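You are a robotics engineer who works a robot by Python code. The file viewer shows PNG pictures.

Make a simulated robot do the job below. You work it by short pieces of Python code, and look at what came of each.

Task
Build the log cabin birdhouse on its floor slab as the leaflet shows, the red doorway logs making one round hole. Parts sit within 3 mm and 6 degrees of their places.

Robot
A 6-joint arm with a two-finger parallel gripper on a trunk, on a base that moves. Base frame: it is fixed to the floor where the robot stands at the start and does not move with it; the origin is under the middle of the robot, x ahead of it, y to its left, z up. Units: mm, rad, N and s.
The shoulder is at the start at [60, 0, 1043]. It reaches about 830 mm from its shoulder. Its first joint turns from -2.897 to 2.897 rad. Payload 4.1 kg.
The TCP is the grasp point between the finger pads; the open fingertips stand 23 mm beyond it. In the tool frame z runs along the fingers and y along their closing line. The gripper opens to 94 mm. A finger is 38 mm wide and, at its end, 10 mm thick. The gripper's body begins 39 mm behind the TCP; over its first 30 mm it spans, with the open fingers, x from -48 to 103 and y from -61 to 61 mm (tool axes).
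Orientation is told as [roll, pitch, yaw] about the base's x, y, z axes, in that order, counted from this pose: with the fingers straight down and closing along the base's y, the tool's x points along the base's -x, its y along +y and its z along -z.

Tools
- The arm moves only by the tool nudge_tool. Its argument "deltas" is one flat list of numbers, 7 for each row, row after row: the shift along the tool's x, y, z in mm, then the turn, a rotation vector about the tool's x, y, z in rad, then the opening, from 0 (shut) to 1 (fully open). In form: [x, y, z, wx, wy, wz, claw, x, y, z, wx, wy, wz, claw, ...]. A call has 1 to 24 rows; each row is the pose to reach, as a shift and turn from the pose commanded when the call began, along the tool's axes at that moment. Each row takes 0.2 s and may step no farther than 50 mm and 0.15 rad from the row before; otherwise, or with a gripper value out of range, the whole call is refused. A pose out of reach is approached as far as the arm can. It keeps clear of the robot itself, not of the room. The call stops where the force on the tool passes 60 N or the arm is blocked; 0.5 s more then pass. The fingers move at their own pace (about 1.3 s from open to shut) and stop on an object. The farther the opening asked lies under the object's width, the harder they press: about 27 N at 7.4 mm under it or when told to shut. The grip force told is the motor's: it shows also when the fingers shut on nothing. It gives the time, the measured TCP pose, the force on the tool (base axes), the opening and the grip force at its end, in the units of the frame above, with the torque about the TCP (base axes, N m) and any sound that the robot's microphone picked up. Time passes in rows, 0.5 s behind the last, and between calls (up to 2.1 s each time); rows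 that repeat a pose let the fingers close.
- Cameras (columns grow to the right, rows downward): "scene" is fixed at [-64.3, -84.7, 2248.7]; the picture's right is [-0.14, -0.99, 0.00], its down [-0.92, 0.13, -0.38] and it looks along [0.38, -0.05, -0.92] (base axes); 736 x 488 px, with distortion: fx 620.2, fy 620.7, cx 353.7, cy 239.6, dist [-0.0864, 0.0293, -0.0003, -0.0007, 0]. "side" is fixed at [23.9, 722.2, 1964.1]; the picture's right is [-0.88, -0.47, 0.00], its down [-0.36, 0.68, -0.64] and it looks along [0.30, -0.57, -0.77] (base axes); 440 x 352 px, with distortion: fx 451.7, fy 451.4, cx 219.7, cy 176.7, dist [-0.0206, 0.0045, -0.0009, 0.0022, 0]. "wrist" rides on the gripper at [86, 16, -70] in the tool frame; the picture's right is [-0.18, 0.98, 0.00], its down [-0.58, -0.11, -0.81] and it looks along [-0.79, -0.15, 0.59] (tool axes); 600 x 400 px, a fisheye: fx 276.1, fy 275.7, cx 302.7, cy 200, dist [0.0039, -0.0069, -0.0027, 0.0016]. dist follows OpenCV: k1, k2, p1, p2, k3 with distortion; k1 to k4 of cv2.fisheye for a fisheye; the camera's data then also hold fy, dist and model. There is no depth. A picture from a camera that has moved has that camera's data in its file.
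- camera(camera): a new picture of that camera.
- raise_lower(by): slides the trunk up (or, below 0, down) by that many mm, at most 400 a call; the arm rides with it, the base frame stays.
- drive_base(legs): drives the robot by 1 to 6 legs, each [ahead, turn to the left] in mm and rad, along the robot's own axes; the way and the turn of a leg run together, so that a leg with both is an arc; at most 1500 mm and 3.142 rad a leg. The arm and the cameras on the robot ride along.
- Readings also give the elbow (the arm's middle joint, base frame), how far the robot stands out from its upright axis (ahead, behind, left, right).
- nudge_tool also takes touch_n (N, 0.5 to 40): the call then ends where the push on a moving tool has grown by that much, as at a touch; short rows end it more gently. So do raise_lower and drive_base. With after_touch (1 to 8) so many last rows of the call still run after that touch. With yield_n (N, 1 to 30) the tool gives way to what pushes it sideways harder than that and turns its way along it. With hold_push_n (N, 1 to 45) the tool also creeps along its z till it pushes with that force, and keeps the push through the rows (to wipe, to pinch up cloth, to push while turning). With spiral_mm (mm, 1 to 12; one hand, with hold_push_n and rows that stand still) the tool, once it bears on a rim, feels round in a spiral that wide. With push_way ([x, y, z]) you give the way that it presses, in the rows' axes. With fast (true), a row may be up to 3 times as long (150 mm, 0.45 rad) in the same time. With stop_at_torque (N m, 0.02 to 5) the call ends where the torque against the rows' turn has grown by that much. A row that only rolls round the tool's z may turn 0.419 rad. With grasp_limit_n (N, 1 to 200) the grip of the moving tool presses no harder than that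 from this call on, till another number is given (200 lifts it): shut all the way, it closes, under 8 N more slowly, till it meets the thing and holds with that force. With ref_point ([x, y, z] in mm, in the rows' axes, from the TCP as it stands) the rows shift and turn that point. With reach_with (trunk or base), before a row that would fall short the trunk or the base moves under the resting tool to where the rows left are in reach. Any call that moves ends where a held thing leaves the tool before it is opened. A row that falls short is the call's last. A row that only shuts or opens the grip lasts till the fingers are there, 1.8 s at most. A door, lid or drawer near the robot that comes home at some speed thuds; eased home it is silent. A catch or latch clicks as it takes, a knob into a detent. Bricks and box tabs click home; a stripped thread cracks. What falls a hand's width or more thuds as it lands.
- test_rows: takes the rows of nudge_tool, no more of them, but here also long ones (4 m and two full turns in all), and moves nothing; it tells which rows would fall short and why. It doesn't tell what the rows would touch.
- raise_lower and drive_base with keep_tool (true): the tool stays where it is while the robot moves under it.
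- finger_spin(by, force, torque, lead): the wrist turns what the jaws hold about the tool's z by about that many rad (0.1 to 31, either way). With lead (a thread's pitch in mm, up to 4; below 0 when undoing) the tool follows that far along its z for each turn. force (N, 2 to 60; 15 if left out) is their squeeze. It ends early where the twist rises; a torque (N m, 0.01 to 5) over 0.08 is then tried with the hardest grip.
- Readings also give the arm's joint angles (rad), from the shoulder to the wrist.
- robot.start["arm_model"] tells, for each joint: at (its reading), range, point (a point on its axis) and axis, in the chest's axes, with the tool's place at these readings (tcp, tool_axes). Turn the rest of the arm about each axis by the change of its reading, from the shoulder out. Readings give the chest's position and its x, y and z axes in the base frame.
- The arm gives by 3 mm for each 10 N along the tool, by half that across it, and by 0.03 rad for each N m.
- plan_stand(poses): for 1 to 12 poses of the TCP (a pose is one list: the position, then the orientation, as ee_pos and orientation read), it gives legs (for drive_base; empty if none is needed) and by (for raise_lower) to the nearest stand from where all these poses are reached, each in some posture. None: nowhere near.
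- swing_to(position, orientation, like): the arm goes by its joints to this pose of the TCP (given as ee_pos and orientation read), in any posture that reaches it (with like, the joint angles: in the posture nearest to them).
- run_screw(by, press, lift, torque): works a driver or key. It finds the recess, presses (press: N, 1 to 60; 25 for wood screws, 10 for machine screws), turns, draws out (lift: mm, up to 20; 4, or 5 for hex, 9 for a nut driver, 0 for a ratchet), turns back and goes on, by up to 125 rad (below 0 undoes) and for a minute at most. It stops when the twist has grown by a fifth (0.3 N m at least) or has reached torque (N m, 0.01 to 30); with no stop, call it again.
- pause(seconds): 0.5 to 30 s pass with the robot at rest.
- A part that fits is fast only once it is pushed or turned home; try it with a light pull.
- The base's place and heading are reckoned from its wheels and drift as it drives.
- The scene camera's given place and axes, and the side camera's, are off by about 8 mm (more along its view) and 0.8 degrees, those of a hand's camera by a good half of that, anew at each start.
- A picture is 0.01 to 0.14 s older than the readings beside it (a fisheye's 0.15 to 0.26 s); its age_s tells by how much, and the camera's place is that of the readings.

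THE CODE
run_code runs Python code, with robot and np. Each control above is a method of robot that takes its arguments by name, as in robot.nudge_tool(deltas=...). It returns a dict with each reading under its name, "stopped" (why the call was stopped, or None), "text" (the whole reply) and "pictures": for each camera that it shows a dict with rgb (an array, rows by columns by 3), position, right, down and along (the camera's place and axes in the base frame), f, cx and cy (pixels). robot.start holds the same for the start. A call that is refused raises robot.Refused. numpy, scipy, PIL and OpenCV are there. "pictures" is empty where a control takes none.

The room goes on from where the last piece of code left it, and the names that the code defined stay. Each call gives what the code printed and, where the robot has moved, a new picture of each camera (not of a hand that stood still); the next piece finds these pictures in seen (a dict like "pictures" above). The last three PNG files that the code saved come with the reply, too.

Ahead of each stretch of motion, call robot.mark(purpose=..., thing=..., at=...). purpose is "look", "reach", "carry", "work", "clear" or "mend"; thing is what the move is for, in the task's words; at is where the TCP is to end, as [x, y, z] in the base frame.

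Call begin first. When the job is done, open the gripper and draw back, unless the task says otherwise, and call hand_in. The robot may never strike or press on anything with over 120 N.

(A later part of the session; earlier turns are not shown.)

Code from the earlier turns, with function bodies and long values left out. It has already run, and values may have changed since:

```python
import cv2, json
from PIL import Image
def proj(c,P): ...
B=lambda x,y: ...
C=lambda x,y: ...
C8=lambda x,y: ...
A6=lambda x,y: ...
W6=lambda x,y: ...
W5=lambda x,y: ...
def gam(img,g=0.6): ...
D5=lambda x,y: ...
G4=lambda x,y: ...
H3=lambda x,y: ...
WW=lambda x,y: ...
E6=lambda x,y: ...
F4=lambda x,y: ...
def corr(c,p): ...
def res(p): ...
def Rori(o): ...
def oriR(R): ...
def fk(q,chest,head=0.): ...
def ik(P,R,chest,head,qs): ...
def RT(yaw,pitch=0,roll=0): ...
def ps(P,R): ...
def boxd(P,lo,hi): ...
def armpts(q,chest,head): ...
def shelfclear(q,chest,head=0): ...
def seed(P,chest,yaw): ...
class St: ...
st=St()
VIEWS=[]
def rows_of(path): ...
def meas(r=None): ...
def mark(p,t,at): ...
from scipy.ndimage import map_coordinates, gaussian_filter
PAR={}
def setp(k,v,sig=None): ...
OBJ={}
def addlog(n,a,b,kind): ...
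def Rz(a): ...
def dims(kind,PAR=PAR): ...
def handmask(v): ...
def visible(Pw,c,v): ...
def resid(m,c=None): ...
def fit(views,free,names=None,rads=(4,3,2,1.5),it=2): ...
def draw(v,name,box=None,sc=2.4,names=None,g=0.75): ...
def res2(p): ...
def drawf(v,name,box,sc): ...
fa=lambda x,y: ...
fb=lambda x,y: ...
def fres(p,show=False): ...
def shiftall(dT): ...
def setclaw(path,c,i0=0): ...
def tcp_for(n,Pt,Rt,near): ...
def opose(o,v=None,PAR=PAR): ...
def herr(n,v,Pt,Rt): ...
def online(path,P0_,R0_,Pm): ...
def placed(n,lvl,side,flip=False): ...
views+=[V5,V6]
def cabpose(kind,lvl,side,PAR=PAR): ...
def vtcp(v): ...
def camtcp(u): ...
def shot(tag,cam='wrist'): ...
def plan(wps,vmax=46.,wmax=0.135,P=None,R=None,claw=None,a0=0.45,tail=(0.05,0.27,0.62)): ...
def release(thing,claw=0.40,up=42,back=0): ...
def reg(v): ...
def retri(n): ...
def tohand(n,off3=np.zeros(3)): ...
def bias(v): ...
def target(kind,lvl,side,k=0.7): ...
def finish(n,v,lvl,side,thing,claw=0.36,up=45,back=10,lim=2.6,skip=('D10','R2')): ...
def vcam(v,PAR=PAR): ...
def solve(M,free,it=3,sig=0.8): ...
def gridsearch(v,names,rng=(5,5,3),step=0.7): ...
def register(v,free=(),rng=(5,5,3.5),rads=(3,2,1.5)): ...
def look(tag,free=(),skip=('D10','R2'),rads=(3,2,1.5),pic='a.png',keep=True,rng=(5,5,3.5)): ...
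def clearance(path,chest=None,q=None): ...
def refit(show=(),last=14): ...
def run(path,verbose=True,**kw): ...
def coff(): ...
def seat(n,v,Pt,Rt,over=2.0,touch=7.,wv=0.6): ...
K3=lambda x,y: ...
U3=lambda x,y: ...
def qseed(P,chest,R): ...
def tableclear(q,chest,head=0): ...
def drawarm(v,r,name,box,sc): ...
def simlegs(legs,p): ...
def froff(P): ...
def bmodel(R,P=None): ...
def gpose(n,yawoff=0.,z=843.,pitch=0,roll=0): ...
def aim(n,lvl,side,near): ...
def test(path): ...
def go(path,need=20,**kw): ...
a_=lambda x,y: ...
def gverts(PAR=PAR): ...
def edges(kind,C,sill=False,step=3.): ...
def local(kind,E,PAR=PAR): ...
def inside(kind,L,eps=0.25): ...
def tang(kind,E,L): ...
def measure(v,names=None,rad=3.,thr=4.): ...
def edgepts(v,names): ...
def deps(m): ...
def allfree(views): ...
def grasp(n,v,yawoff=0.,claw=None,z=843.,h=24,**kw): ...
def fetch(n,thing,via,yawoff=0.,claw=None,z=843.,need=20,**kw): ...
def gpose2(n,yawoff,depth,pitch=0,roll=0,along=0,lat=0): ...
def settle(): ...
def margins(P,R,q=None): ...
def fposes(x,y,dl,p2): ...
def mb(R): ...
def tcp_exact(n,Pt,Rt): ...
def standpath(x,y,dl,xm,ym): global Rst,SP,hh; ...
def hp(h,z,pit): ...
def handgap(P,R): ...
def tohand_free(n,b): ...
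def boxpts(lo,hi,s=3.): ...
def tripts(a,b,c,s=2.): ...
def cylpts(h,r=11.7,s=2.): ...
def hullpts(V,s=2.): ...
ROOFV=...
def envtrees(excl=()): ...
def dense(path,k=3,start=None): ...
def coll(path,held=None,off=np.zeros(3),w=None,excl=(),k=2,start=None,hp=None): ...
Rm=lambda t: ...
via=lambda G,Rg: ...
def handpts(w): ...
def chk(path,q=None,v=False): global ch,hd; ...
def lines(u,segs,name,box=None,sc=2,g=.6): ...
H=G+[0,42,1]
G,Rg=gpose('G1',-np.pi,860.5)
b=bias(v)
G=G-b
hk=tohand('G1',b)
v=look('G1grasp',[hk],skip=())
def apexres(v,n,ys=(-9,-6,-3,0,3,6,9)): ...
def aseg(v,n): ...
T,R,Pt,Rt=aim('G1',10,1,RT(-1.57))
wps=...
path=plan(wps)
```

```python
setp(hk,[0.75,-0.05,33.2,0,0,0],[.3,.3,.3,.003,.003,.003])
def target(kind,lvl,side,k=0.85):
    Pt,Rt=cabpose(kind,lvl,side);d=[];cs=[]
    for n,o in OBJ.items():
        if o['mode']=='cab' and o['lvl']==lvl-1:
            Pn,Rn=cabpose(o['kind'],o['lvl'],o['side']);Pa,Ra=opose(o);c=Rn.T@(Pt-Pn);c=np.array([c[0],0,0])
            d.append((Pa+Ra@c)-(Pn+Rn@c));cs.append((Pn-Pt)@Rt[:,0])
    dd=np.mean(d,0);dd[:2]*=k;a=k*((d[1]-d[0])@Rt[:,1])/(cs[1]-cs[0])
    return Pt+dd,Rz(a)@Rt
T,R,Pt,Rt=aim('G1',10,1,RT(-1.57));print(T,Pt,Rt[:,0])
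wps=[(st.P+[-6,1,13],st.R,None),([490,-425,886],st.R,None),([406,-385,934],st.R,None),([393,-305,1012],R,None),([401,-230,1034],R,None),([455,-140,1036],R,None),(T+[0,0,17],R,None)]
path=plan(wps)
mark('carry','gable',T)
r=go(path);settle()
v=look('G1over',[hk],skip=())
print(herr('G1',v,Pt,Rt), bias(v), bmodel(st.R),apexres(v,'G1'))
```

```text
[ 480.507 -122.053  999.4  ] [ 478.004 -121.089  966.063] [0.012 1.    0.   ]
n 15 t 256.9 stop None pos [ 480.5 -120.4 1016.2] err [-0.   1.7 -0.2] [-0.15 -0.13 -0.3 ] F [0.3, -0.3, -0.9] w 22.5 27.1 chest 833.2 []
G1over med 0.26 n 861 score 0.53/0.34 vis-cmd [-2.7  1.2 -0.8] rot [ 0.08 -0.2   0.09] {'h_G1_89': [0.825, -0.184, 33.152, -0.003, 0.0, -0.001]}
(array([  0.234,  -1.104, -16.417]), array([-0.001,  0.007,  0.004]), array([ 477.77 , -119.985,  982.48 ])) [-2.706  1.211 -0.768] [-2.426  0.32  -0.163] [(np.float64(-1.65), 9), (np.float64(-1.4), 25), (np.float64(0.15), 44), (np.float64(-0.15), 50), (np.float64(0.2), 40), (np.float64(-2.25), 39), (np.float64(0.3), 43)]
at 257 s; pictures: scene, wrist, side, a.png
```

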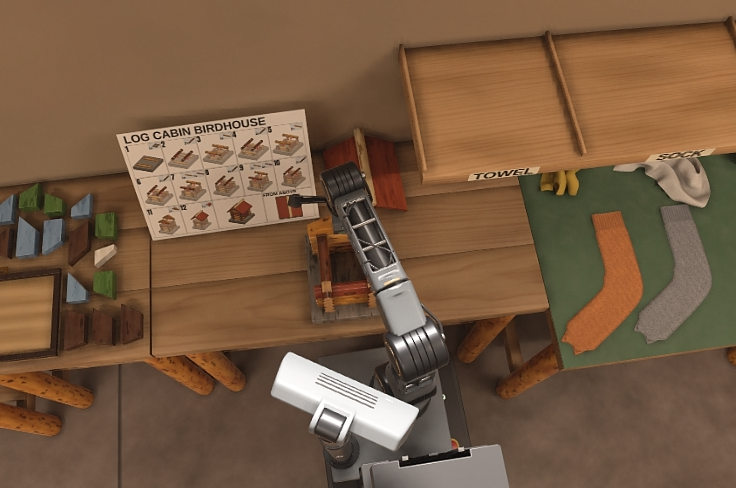

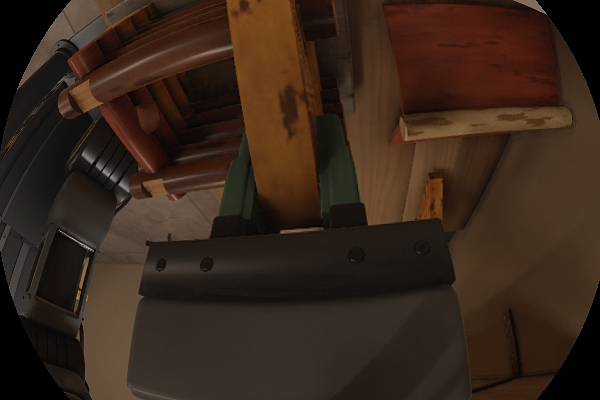

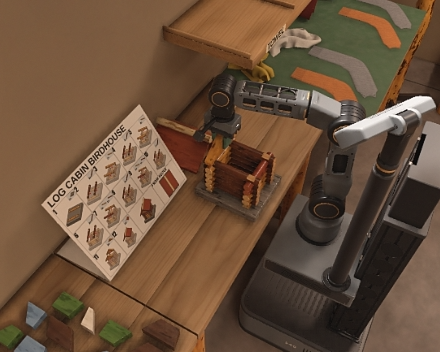

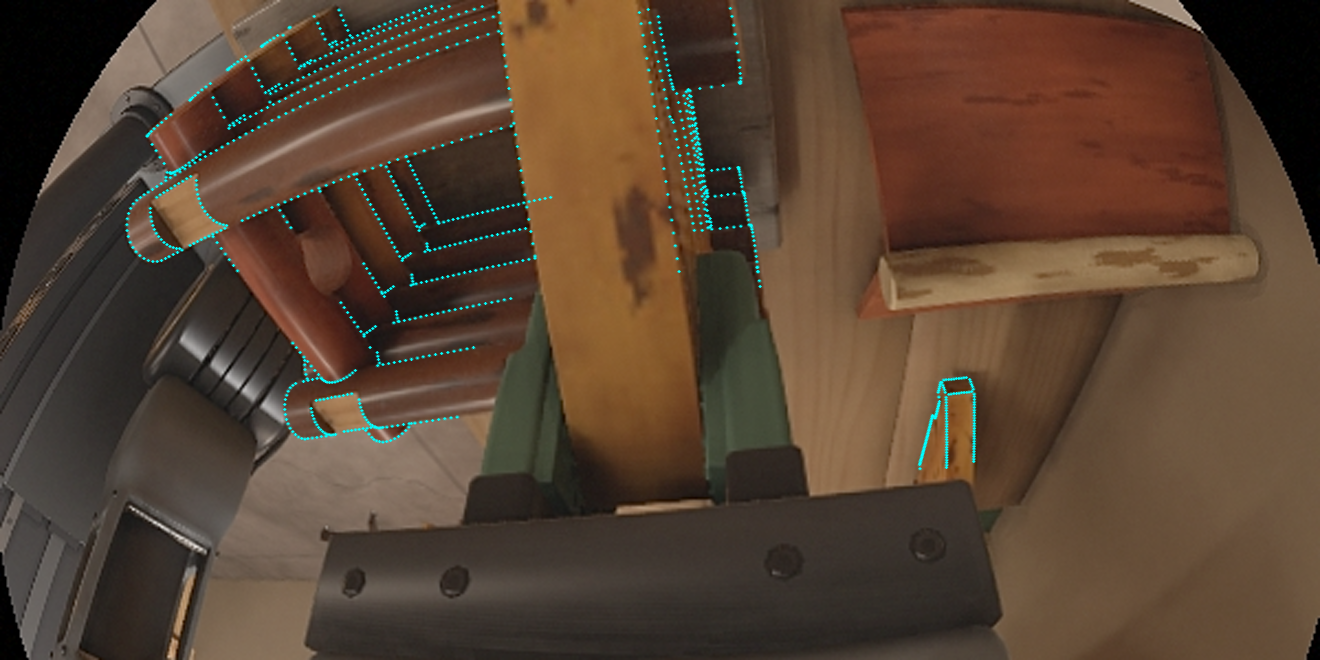

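```python
v=finish('G1',v,10,1,'gable',claw=0.42,up=54,back=0,skip=())
```

```text
n 7 t 259.0 stop None pos [ 480.9 -121.6  998.8] err [0.1 1.1 1.1] [ 0.06 -0.03 -0.39] F [1.5, -0.3, 4.2] w 22.5 27.0 chest 833.3 []
shift [  0.3  -0.7 -16.7] rot [-0.03  0.3   0.15] z above seat -0.9 tq [0.01, -0.08, 0.01]
G1seat med 0.27 n 809 score 0.53/0.33 vis-cmd [-2.5  1.3  1.6] rot [ 0.2   0.03 -0.1 ] {}
seat err [ 0.  -0.6 -0.1] [-0.13 -0.1   0.25]
n 5 t 261.4 stop None pos [ 480.4 -120.1 1051.5] err [-0.6  2.6 -0.2] [ 0.06 -0.03 -0.39] F [0.2, 1.3, -0.2] w 39.5 0.2 chest 833.2 []
G1done med 0.25 n 997 score 0.53/0.34 vis-cmd [-2.7  2.5 -2.8] rot [ 0.26 -0.   -0.04] {'c_G1': [1.249, 0.051, -0.124, -0.004, 0.002, 0.005]}
at 261 s; pictures: scene, wrist, side, a.png
```

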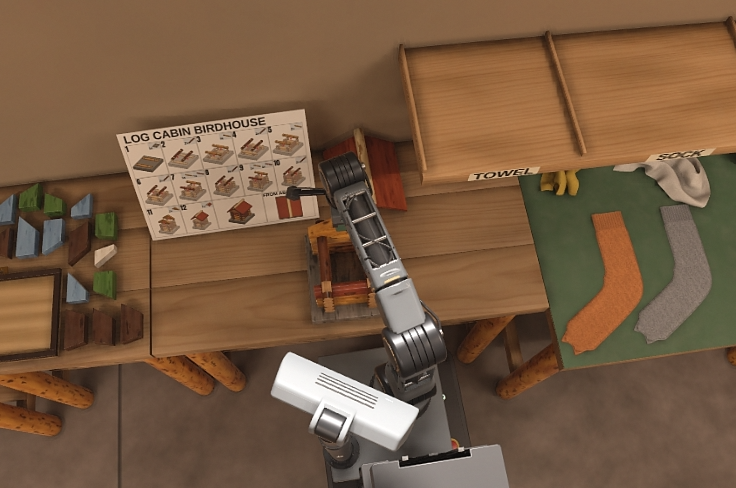

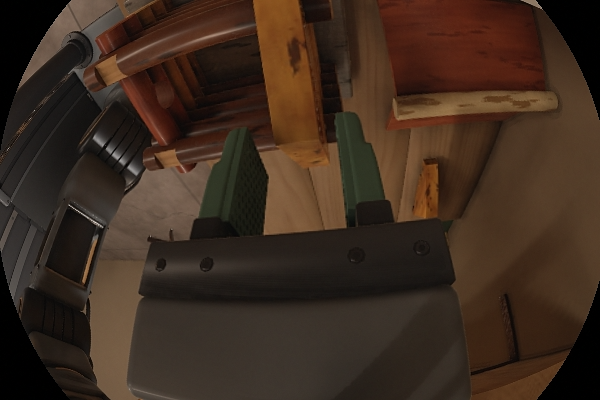

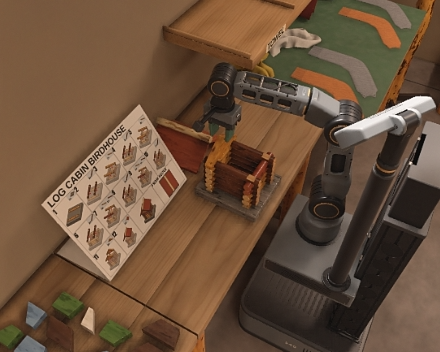

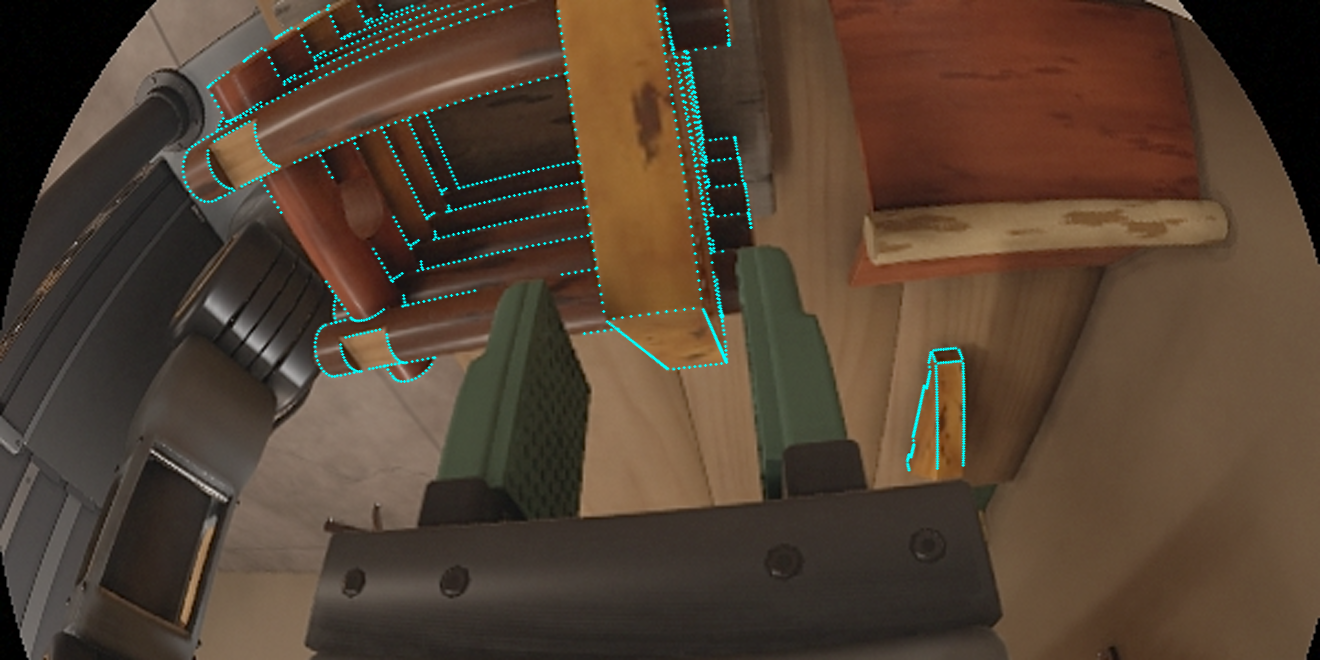

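```python
G,Rg=gpose('G2',-np.pi,860);b=bmodel(Rg,G);b[2]=0;print(G,b);G=G-b
H=G+[0,42,1]
wps=[([440,-172,1053],Rg,.46),([400,-250,1018],Rg,None),([396,-305,955],Rg,None),([465,-330,887],Rg,None),([560,-327,870],Rg,None),([622,-326,868],Rg,None),([647,-355,867],Rg,None),(H,Rg,None)]
path=plan(wps,tail=(.05,.25,.45,.55,.6,.8));print(len(path));chk(path);print(coll(path,off=b))
```

```text
[ 646.15  -449.407  860.   ] [0.107 2.026 0.   ]
18
     x   468   443   421   403   398   396   406   436   474   516   559   601   634   647   647   647   646   646
     y  -137  -167  -202  -237  -270  -297  -316  -326  -330  -329  -327  -326  -332  -354  -377  -397  -407  -409
     z  1053  1053  1046  1027  1001   968   932   903   884   875   870   869   868   867   865   863   861   861
     e     0     0     0     0     0     0     0     0     0     0     0     0     0     0     0     0     0     0
    jl    30    28    30    35    42    52    48    50    57    69    80    75    71    68    67    66    66    66
   elb   109    80    52    33    30    35    52    86   125   164   203   240   270   284   288   291   293   293
 shelf    92    68    43    30    23    26    33    39    42    35    25    20    19    22    25    28    30    31
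   tab    70    70    70    70    70    70    70    70    70    70    67    63    58    55    54    53    52    52
G1:9 G1:7 G1:12 G1:21 G1:28 G1:39 - - - - - - - G1:34 G1:22 G1:23 G1:25 G1:26 G1:25 G1:31 roof:25 roof:22 roof:22 roof:21 roof:23 roof:25 G2:18 G2:16 G2:11 G2:10 G2:10 G2:10 G2:10 G2:10 G2:10 G2:10
at 261 s; pictures: none, as the robot has not moved
```

```python
wps[0]=([445,-165,1058],Rg,.46)
path=plan(wps,tail=(.05,.25,.45,.55,.6,.8))
mark('reach','gable',G)
r=go(path,need=18);settle()
v=look('G2hover',[],skip=())
print(bias(v),bmodel(st.R))
```

```text
n 18 t 265.3 stop None pos [ 644.6 -409.4  862. ] err [-1.4  0.   1. ] [-0.11  0.   -0.37] F [-0.8, 0.3, -0.6] w 43.4 0.1 chest 833.2 []
G2hover med 0.25 n 141 score 0.60/0.26 vis-cmd [-1.8  2.2 -0.1] rot [0.06 0.   0.02] {}
[-1.809  2.178 -0.118] [-0.186  2.196 -0.679]
at 266 s; pictures: scene, wrist, side, a.png
```

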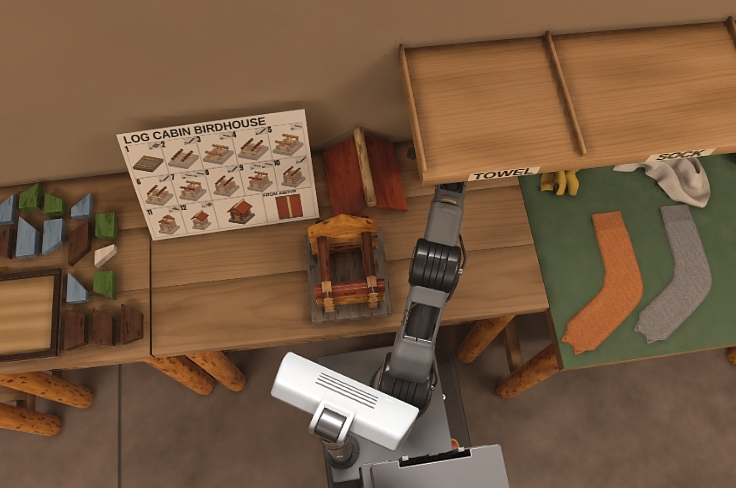

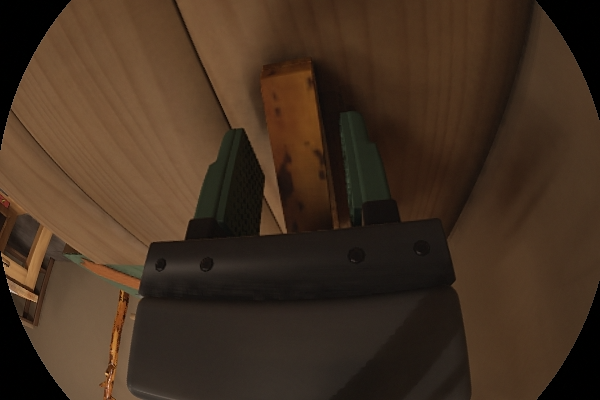

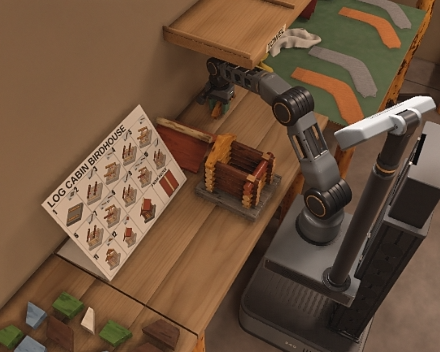

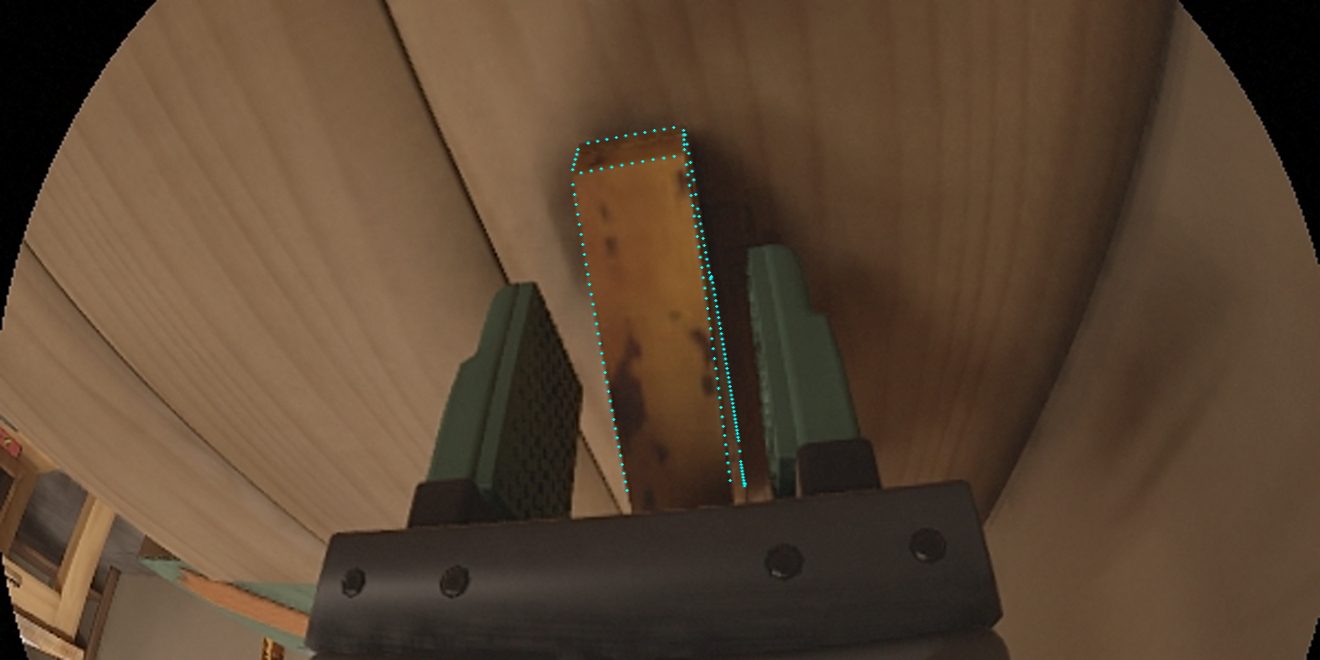

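```python
G,Rg=gpose('G2',-np.pi,860.5);b=bias(v);G=G-b
path=plan([(G,Rg,None)],vmax=30,tail=(.15,.55))
r=go(path+[(G,Rg,0.0)],need=10)
de=(meas()[0]-st.P)-(v['read'][0]-v['cmd'][0]);print('reading change',de)
hk=tohand('G2',b+0.7*de);print(PAR[hk])
v=reg(shot('G2grasp'));v['skip']=()
print(apexres(v,'G2'));lines(v,[aseg(v,'G2')],'a.png',(250,180,490,250),5)
```

```text
n 5 t 267.9 stop None pos [ 645.9 -451.6  862.4] err [-2.1 -0.   1.8] [-0.23  0.   -0.37] F [-0.3, -0.4, 0.7] w 22.3 26.6 chest 833.2 []
reading change [-0.716 -0.448  0.782]
[ 0.318  0.    32.503  0.     0.     0.   ]
[(np.float64(2.0), 5), (np.float64(-1.1), 15), (np.float64(1.8), 45), (np.float64(1.3), 51), (np.float64(1.85), 40), (np.float64(-0.65), 50), (np.float64(1.8), 42)]
at 268 s; pictures: scene, wrist, side, a.png
```

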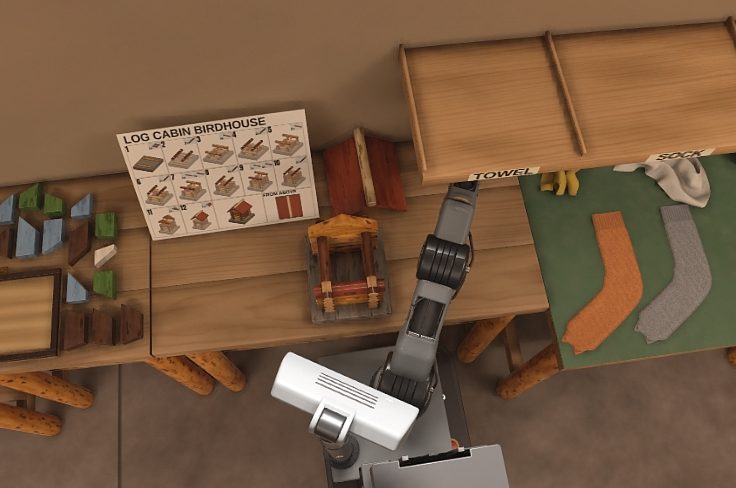

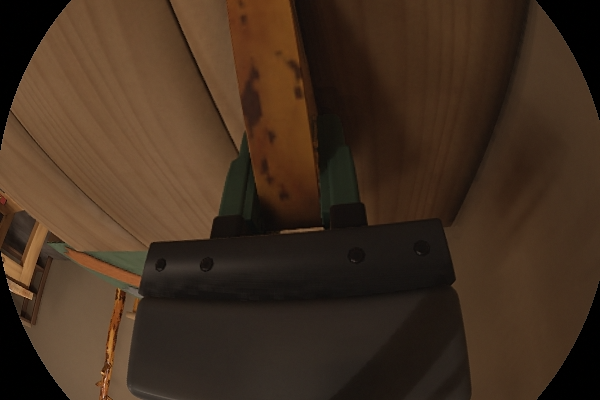

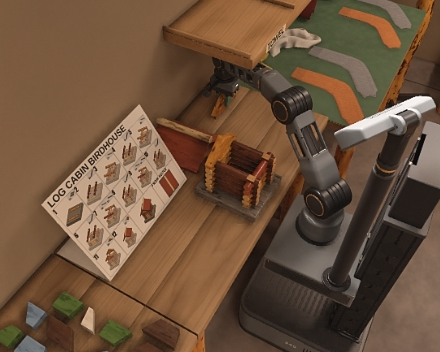

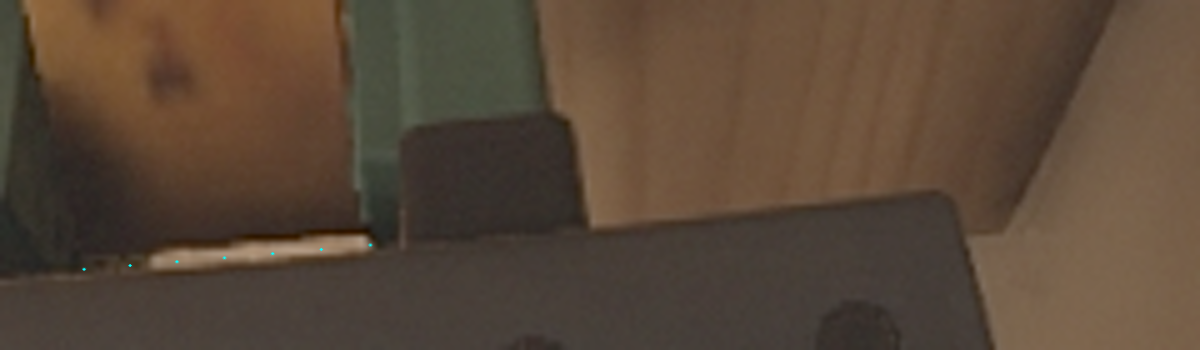

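```python
setp(hk,[0.75,-0.1,33.0,0,0,0],[.3,.3,.3,.003,.003,.003])
T,R,Pt,Rt=aim('G2',10,-1,RT(-1.57));print(T,Pt,Rt[:,0])
wps=[(st.P+[-7,1,12],st.R,None),([570,-440,875],st.R,None),([490,-425,886],st.R,None),([406,-385,934],st.R,None),([393,-305,1012],R,None),([396,-220,1034],R,None),([375,-150,1036],R,None),(T+[0,0,17],R,None)]
path=plan(wps);print(len(path),test(path));qH=chk(path);print(coll(path,'G2'))
chk([(T,R,0),(T+[0,0,54],R,0)],qH)
print(test([(T+[0,0,17],R,0),(T-[0,0,2],R,0),(T+[0,0,54],R,0)]))
```

```text
[ 350.343 -119.668  999.054] [ 348.013 -118.952  966.   ] [0.012 1.    0.   ]
16 every row is in reach
     x   635   595   551   507   465   427   404   397   393   394   396   391   374   359   352   350
     y  -450  -444  -437  -429  -418  -403  -379  -351  -318  -277  -233  -189  -148  -128  -121  -120
     z   873   874   876   882   894   912   941   974  1005  1023  1033  1035  1036  1024  1017  1016
     e     0     0     0     0     0     0     0     0     0     0     0     0     0     0     0     0
    jl    61    68    74    77    70    61    59    52    42    36    33    32    31    33    35    35
   elb   291   257   220   184   147   111    80    60    44    31    26    23    18    13    10     9
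 shelf    29    24    25    32    37    34    29    24    27    27    38    71   114   139   149   151
   tab    52    60    66    69    70    70    70    70    70    70    70    70    70    70    70    70
table:27/table:5 table:33/table:12 table:34/table:12 table:34/table:13 table:35/table:14 table:36/table:15 table:39/table:18 -/table:21 -/table:27 -/table:32 -/- -/- -/- -/- -/- -/- -/- -/- -/D10:40 -/D10:26 -/D10:18 -/D10:22 -/D10:24 -/D10:25 -/D10:25 -/D9:25 -/D9:20 -/D9:14 D10:39/D9:11 D10:38/D9:7 D10:38/D9:6 D10:38/D9:6
     x   350   350
     y  -120  -120
     z   999  1053
     e     0     0
    jl    40    25
   elb     7    17
 shelf   151   151
   tab    70    70
every row is in reach
at 268 s; pictures: scene, wrist, side
```

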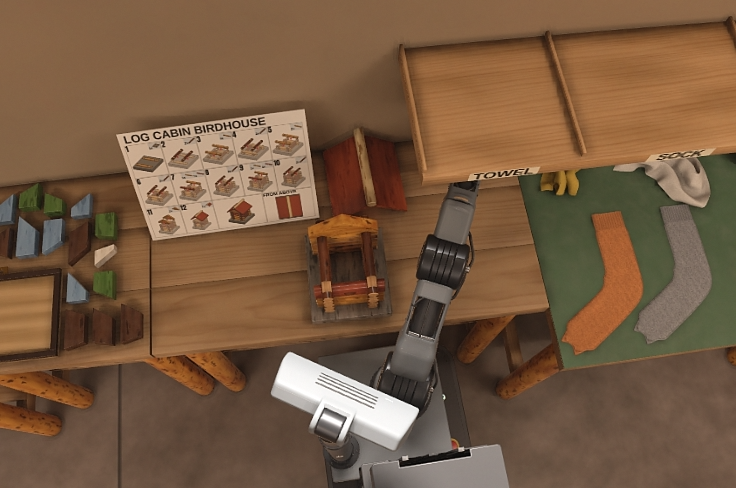

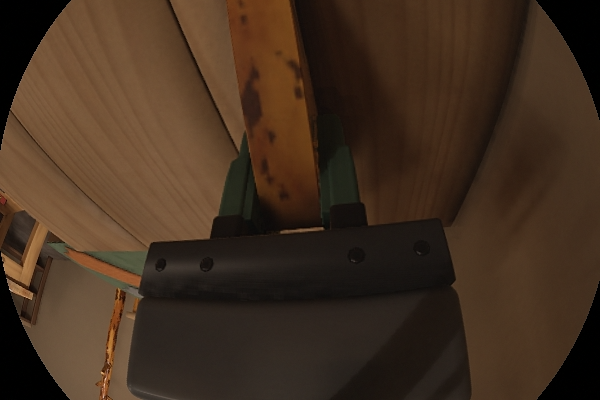

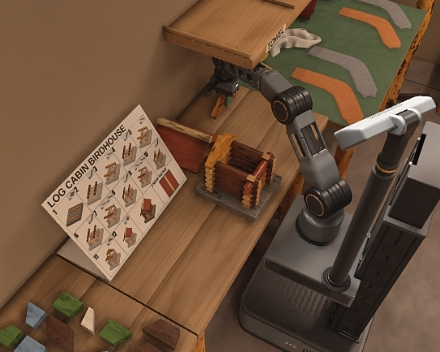

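```python
mark('carry','gable',T)
r=go(path);settle()
v=look('G2over',[hk],skip=())
print(herr('G2',v,Pt,Rt), bias(v), bmodel(st.R),apexres(v,'G2'))
```

```text
n 16 t 271.4 stop None pos [ 350.1 -118.  1015.4] err [-0.2  1.7 -0.7] [ 0.02 -0.19 -0.36] F [-0.6, 0.4, -0.9] w 22.3 26.6 chest 833.2 []
G2over med 0.32 n 696 score 0.51/0.27 vis-cmd [-2.8  1.4  0. ] rot [ 0.13 -0.24  0.1 ] {'h_G2_94': [0.785, -0.068, 32.926, -0.001, 0.001, -0.002]}
(array([  0.383,  -1.5  , -17.143]), array([-0.002,  0.006,  0.002]), array([ 347.631, -117.452,  983.143])) [-2.82   1.371  0.014] [-2.297  0.077 -0.299] [(np.float64(-1.3), 8), (np.float64(-1.05), 14), (np.float64(0.6), 13), (np.float64(0.35), 12), (np.float64(0.75), 17), (np.float64(-1.8), 44), (np.float64(0.7), 52)]
at 272 s; pictures: scene, wrist, side, a.png
```

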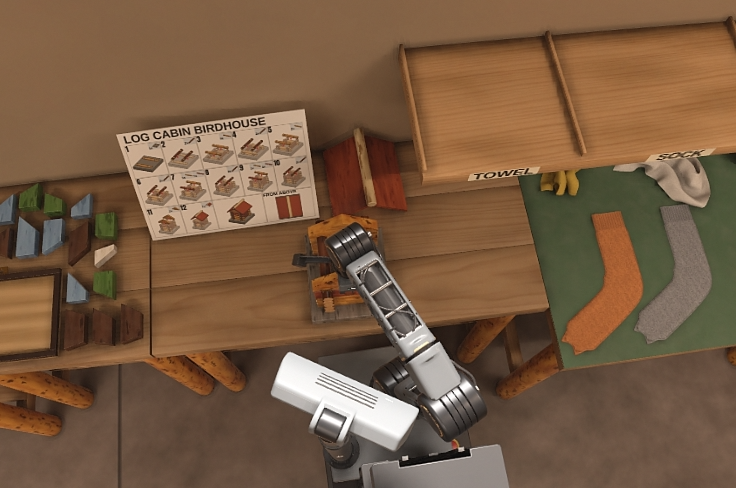

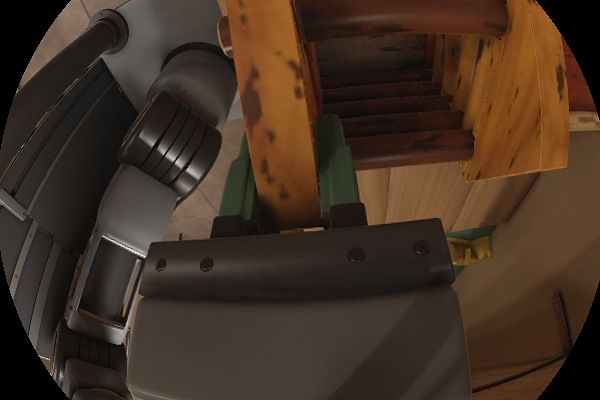

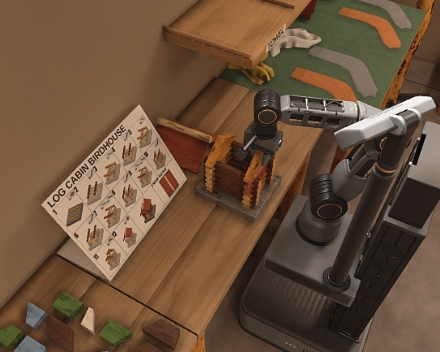

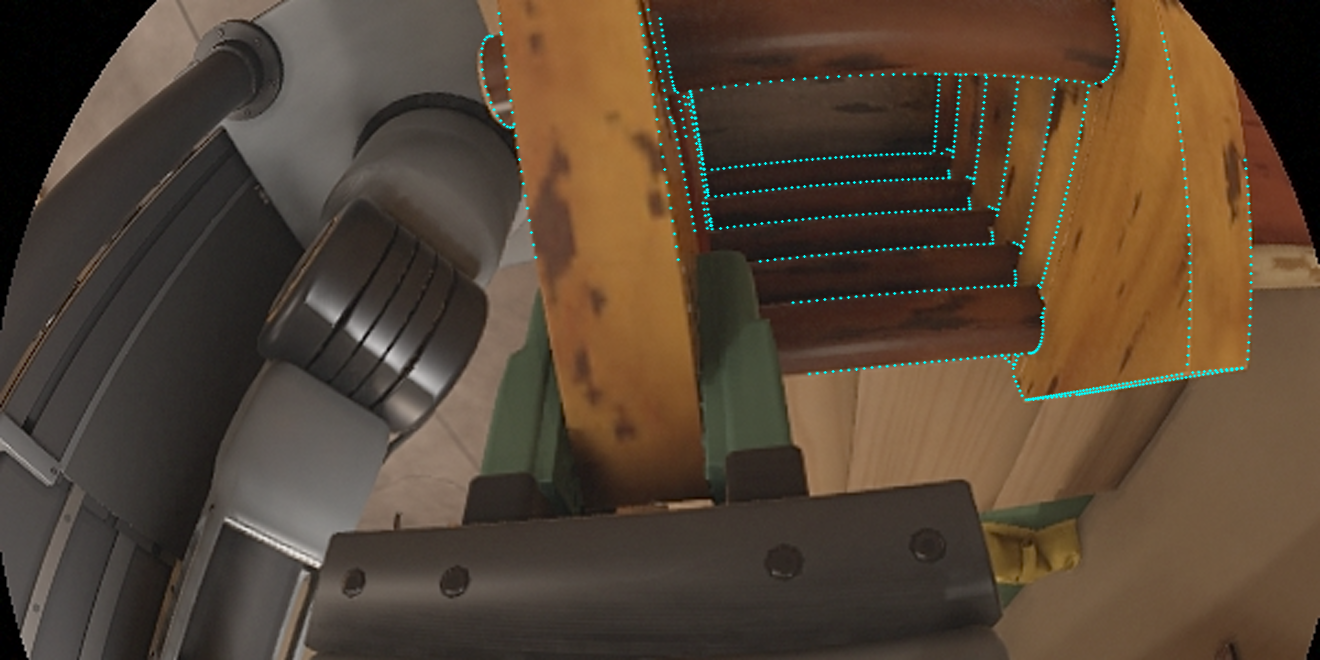

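```python
seat.__defaults__=(2.0,7.,1.0);PAR[hk][0]+=.2;PAR[hk][2]+=.15
v=finish('G2',v,10,-1,'gable',claw=0.42,up=56,back=0,skip=())
```

```text
n 7 t 273.6 stop None pos [ 349.9 -118.6  999.3] err [-1.   2.7  2.2] [-0.05 -0.26 -0.34] F [-0.6, 0.0, 5.7] w 22.3 27.2 chest 833.3 []
shift [  0.5  -1.6 -17. ] rot [-0.09  0.25  0.09] z above seat 0.2 tq [0.05, 0.02, 0.01]
G2seat med 0.29 n 614 score 0.51/0.27 vis-cmd [-2.6  1.   1.7] rot [-0.   -0.18  0.01] {}
seat err [-0.2  0.5  0.3] [0.09 0.04 0.12]
n 5 t 275.9 stop None pos [ 351.2 -118.5 1053.3] err [0.1 2.7 0.2] [-0.05 -0.26 -0.34] F [-0.4, -0.5, 0.3] w 39.4 0.0 chest 833.2 []
G2done med 0.27 n 839 score 0.51/0.29 vis-cmd [-2.1  1.5 -0.9] rot [ 0.11 -0.22  0.04] {'c_G2': [0.15, 0.315, -0.225, -0.001, 0.001, 0.004]}
at 276 s; pictures: scene, wrist, side, a.png
```

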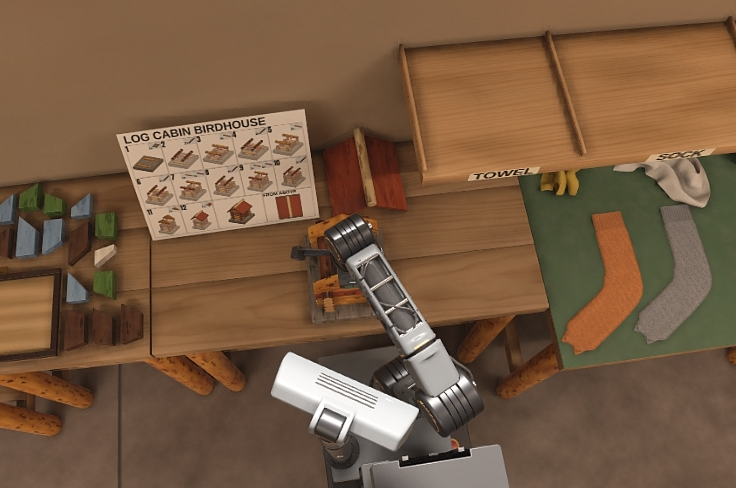

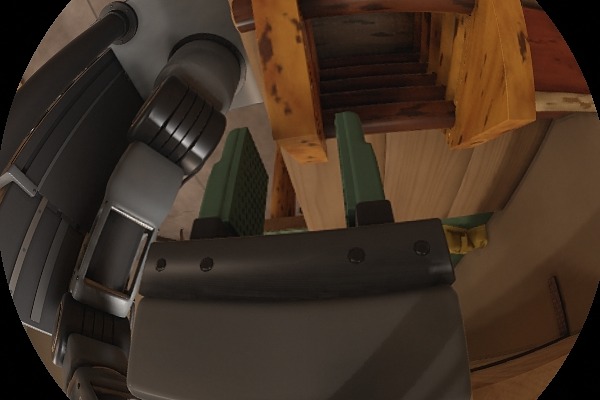

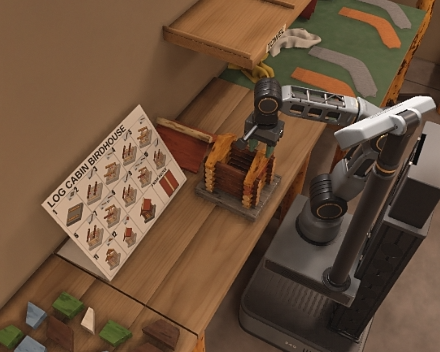

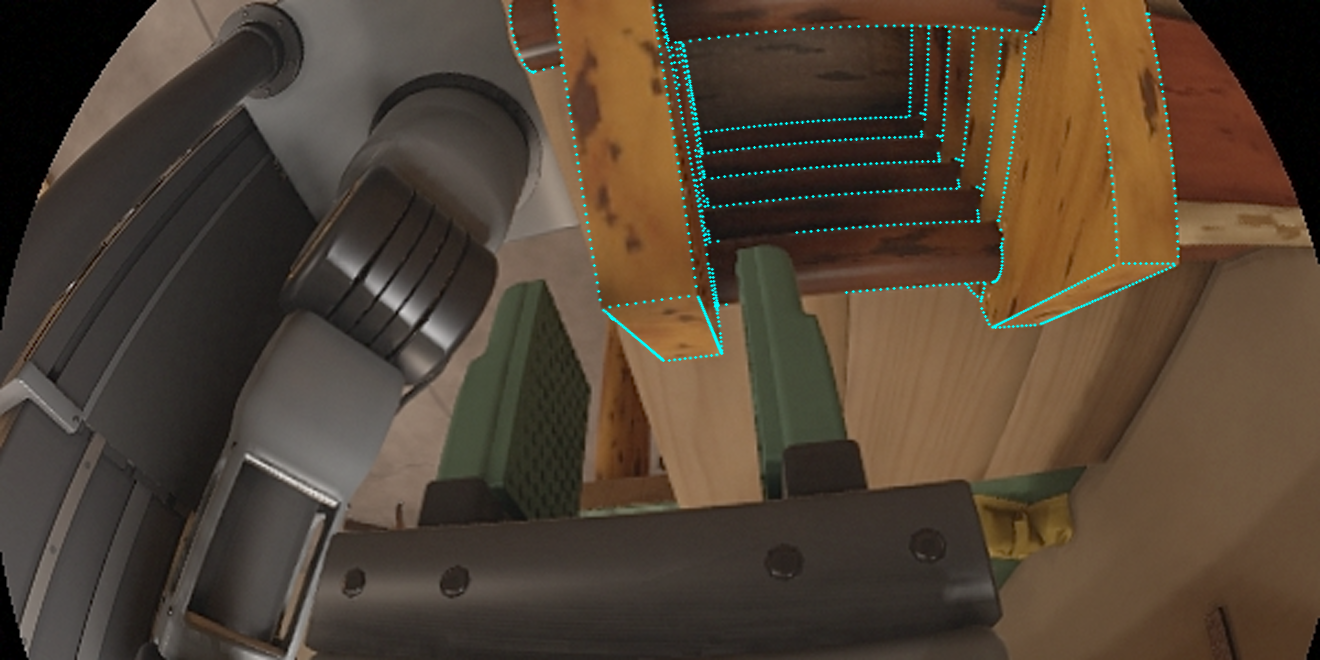

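```python
refit(('slab','c_G1','c_G2','gshape'))
RV=np.array(ROOFV,float);cands=[]
for i,u in enumerate(VIEWS):
    if 'objs' not in u: continue
    c=vcam(u);uv=proj(c,RV);m=handmask(u)
    ok=(uv[:,0]>0)&(uv[:,1]>0)&(uv[:,0]<m.shape[1]-1)&(uv[:,1]<m.shape[0]-1)
    ok[ok]=m[uv[ok,1].astype(int),uv[ok,0].astype(int)]==0
    if ok.sum()>=4: cands.append((i,u['tag'],u['cam'],int(ok.sum()),c['position'].round(0).tolist(),any(u is w for w in views)))
for c in cands: print(c)
```

```text
slab [ 413.33  -120.541  846.573   -0.018] [0.626 0.623 0.739 0.001]
c_G1 [ 1.376  0.125  0.124 -0.007  0.001  0.003] [0.197 0.154 0.247 0.002 0.002 0.002]
c_G2 [ 0.019  0.301 -0.169 -0.     0.     0.004] [0.385 0.179 0.368 0.003 0.003 0.002]
gshape [ 11.197  77.963   1.733  56.515 -11.868] [0.027 0.165 0.14  0.146 0.14 ]
(4, 'D7hover', 'wrist', 9, [292.0, 321.0, 990.0], True)
(5, 'start', 'scene', 10, [-62.0, -82.0, 2252.0], True)
(6, 'start', 'side', 10, [26.0, 721.0, 1964.0], True)
(7, 'D7grip', 'wrist', 7, [329.0, 327.0, 918.0], True)
(15, 'D6done', 'wrist', 4, [317.0, -48.0, 993.0], True)
(17, 'L0over', 'wrist', 5, [500.0, -30.0, 977.0], True)
(18, 'L0seat', 'wrist', 4, [502.0, -30.0, 960.0], False)
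(19, 'L0done', 'wrist', 6, [500.0, -22.0, 1003.0], True)
(20, 'L1hover', 'wrist', 8, [277.0, -451.0, 964.0], True)
(23, 'L1done', 'wrist', 7, [371.0, -19.0, 1006.0], True)
(27, 'D4over', 'wrist', 4, [324.0, -50.0, 992.0], True)
(29, 'D4done', 'wrist', 4, [311.0, -48.0, 1017.0], True)
(30, 'L2over', 'wrist', 6, [499.0, -30.0, 1001.0], True)
(31, 'L2seat', 'wrist', 6, [500.0, -31.0, 985.0], False)
(32, 'L2done', 'wrist', 7, [500.0, -21.0, 1027.0], True)
(35, 'L3done', 'wrist', 7, [370.0, -19.0, 1030.0], True)
(39, 'D2over', 'wrist', 4, [323.0, -49.0, 1017.0], True)
(40, 'D2seat', 'wrist', 4, [324.0, -48.0, 997.0], False)
(41, 'D2done', 'wrist', 4, [315.0, -47.0, 1041.0], True)
(46, 'R2hover', 'wrist', 4, [491.0, -311.0, 948.0], True)
(47, 'R2over', 'wrist', 5, [313.0, -212.0, 1037.0], True)
(48, 'R2over', 'wrist', 7, [371.0, -30.0, 1023.0], True)
(49, 'R2seat', 'wrist', 5, [370.0, -32.0, 1008.0], False)
(50, 'R2done', 'wrist', 7, [371.0, -28.0, 1050.0], True)
(54, 'L4over', 'wrist', 7, [500.0, -33.0, 1028.0], True)
(55, 'L4seat', 'wrist', 6, [501.0, -32.0, 1009.0], False)
(56, 'L4done', 'wrist', 8, [501.0, -22.0, 1053.0], True)
(57, 'D1over', 'wrist', 4, [324.0, -50.0, 1038.0], True)
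(58, 'D1seat', 'wrist', 4, [324.0, -50.0, 1021.0], False)
(59, 'D1done', 'wrist', 4, [319.0, -50.0, 1062.0], True)
(66, 'L5over', 'wrist', 8, [485.0, -32.0, 1053.0], True)
(67, 'L5seat', 'wrist', 8, [485.0, -32.0, 1037.0], False)
(68, 'L5done', 'wrist', 6, [479.0, -27.0, 1081.0], True)
(76, 'R1hover', 'wrist', 5, [371.0, -7.0, 1023.0], True)
(77, 'R1seat', 'wrist', 5, [370.0, -8.0, 1006.0], False)
(78, 'R1done', 'wrist', 5, [372.0, 4.0, 1048.0], True)
(80, 'D9hover', 'wrist', 4, [324.0, -49.0, 1062.0], True)
(81, 'D9seat', 'wrist', 4, [324.0, -49.0, 1045.0], False)
(82, 'D9done', 'wrist', 4, [318.0, -49.0, 1080.0], True)
(90, 'G1over', 'wrist', 8, [499.0, -31.0, 1091.0], True)
(91, 'G1seat', 'wrist', 8, [500.0, -32.0, 1074.0], False)
(92, 'G1done', 'wrist', 6, [499.0, -30.0, 1124.0], True)
(95, 'G2over', 'wrist', 7, [368.0, -28.0, 1092.0], True)
(96, 'G2seat', 'wrist', 7, [369.0, -30.0, 1073.0], False)
(97, 'G2done', 'wrist', 6, [370.0, -30.0, 1127.0], True)
at 276 s; pictures: none, as the robot has not moved
```

```python
def rcrop(i,size=600,g=.6,pad=14):
    u=VIEWS[i];uv=proj(vcam(u),RV);H_,W_=u['rgb'].shape[:2]
    lo=np.clip(uv.min(0)-pad,0,[W_-1,H_-1]).astype(int);hi=np.clip(uv.max(0)+pad,0,[W_,H_]).astype(int)
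    im=gam(u['rgb'],g)[lo[1]:hi[1],lo[0]:hi[0]];sc=size/max(im.shape[:2]);im=cv2.resize(im,None,fx=sc,fy=sc,interpolation=cv2.INTER_CUBIC)
    o=np.zeros((size,size,3),np.uint8);o[:im.shape[0],:im.shape[1]]=im[:size,:size];cv2.putText(o,'%d %s %d,%d x%.2f'%(i,u['tag'],lo[0],lo[1],sc),(4,size-6),0,.5,(255,255,0),1);return o
def sheet(ids,name,n=2,**k):
    ims=[rcrop(i,**k) for i in ids];Image.fromarray(np.vstack([np.hstack(ims[j:j+n]) for j in range(0,len(ims),n)])).save(name)
sheet([20,46,17,32],'a.png',size=650);sheet([4,7,56,90],'b.png',size=650);sheet([5,6,47,23],'c.png',size=650)
```

```text
at 276 s; pictures: a.png, b.png, c.png
```

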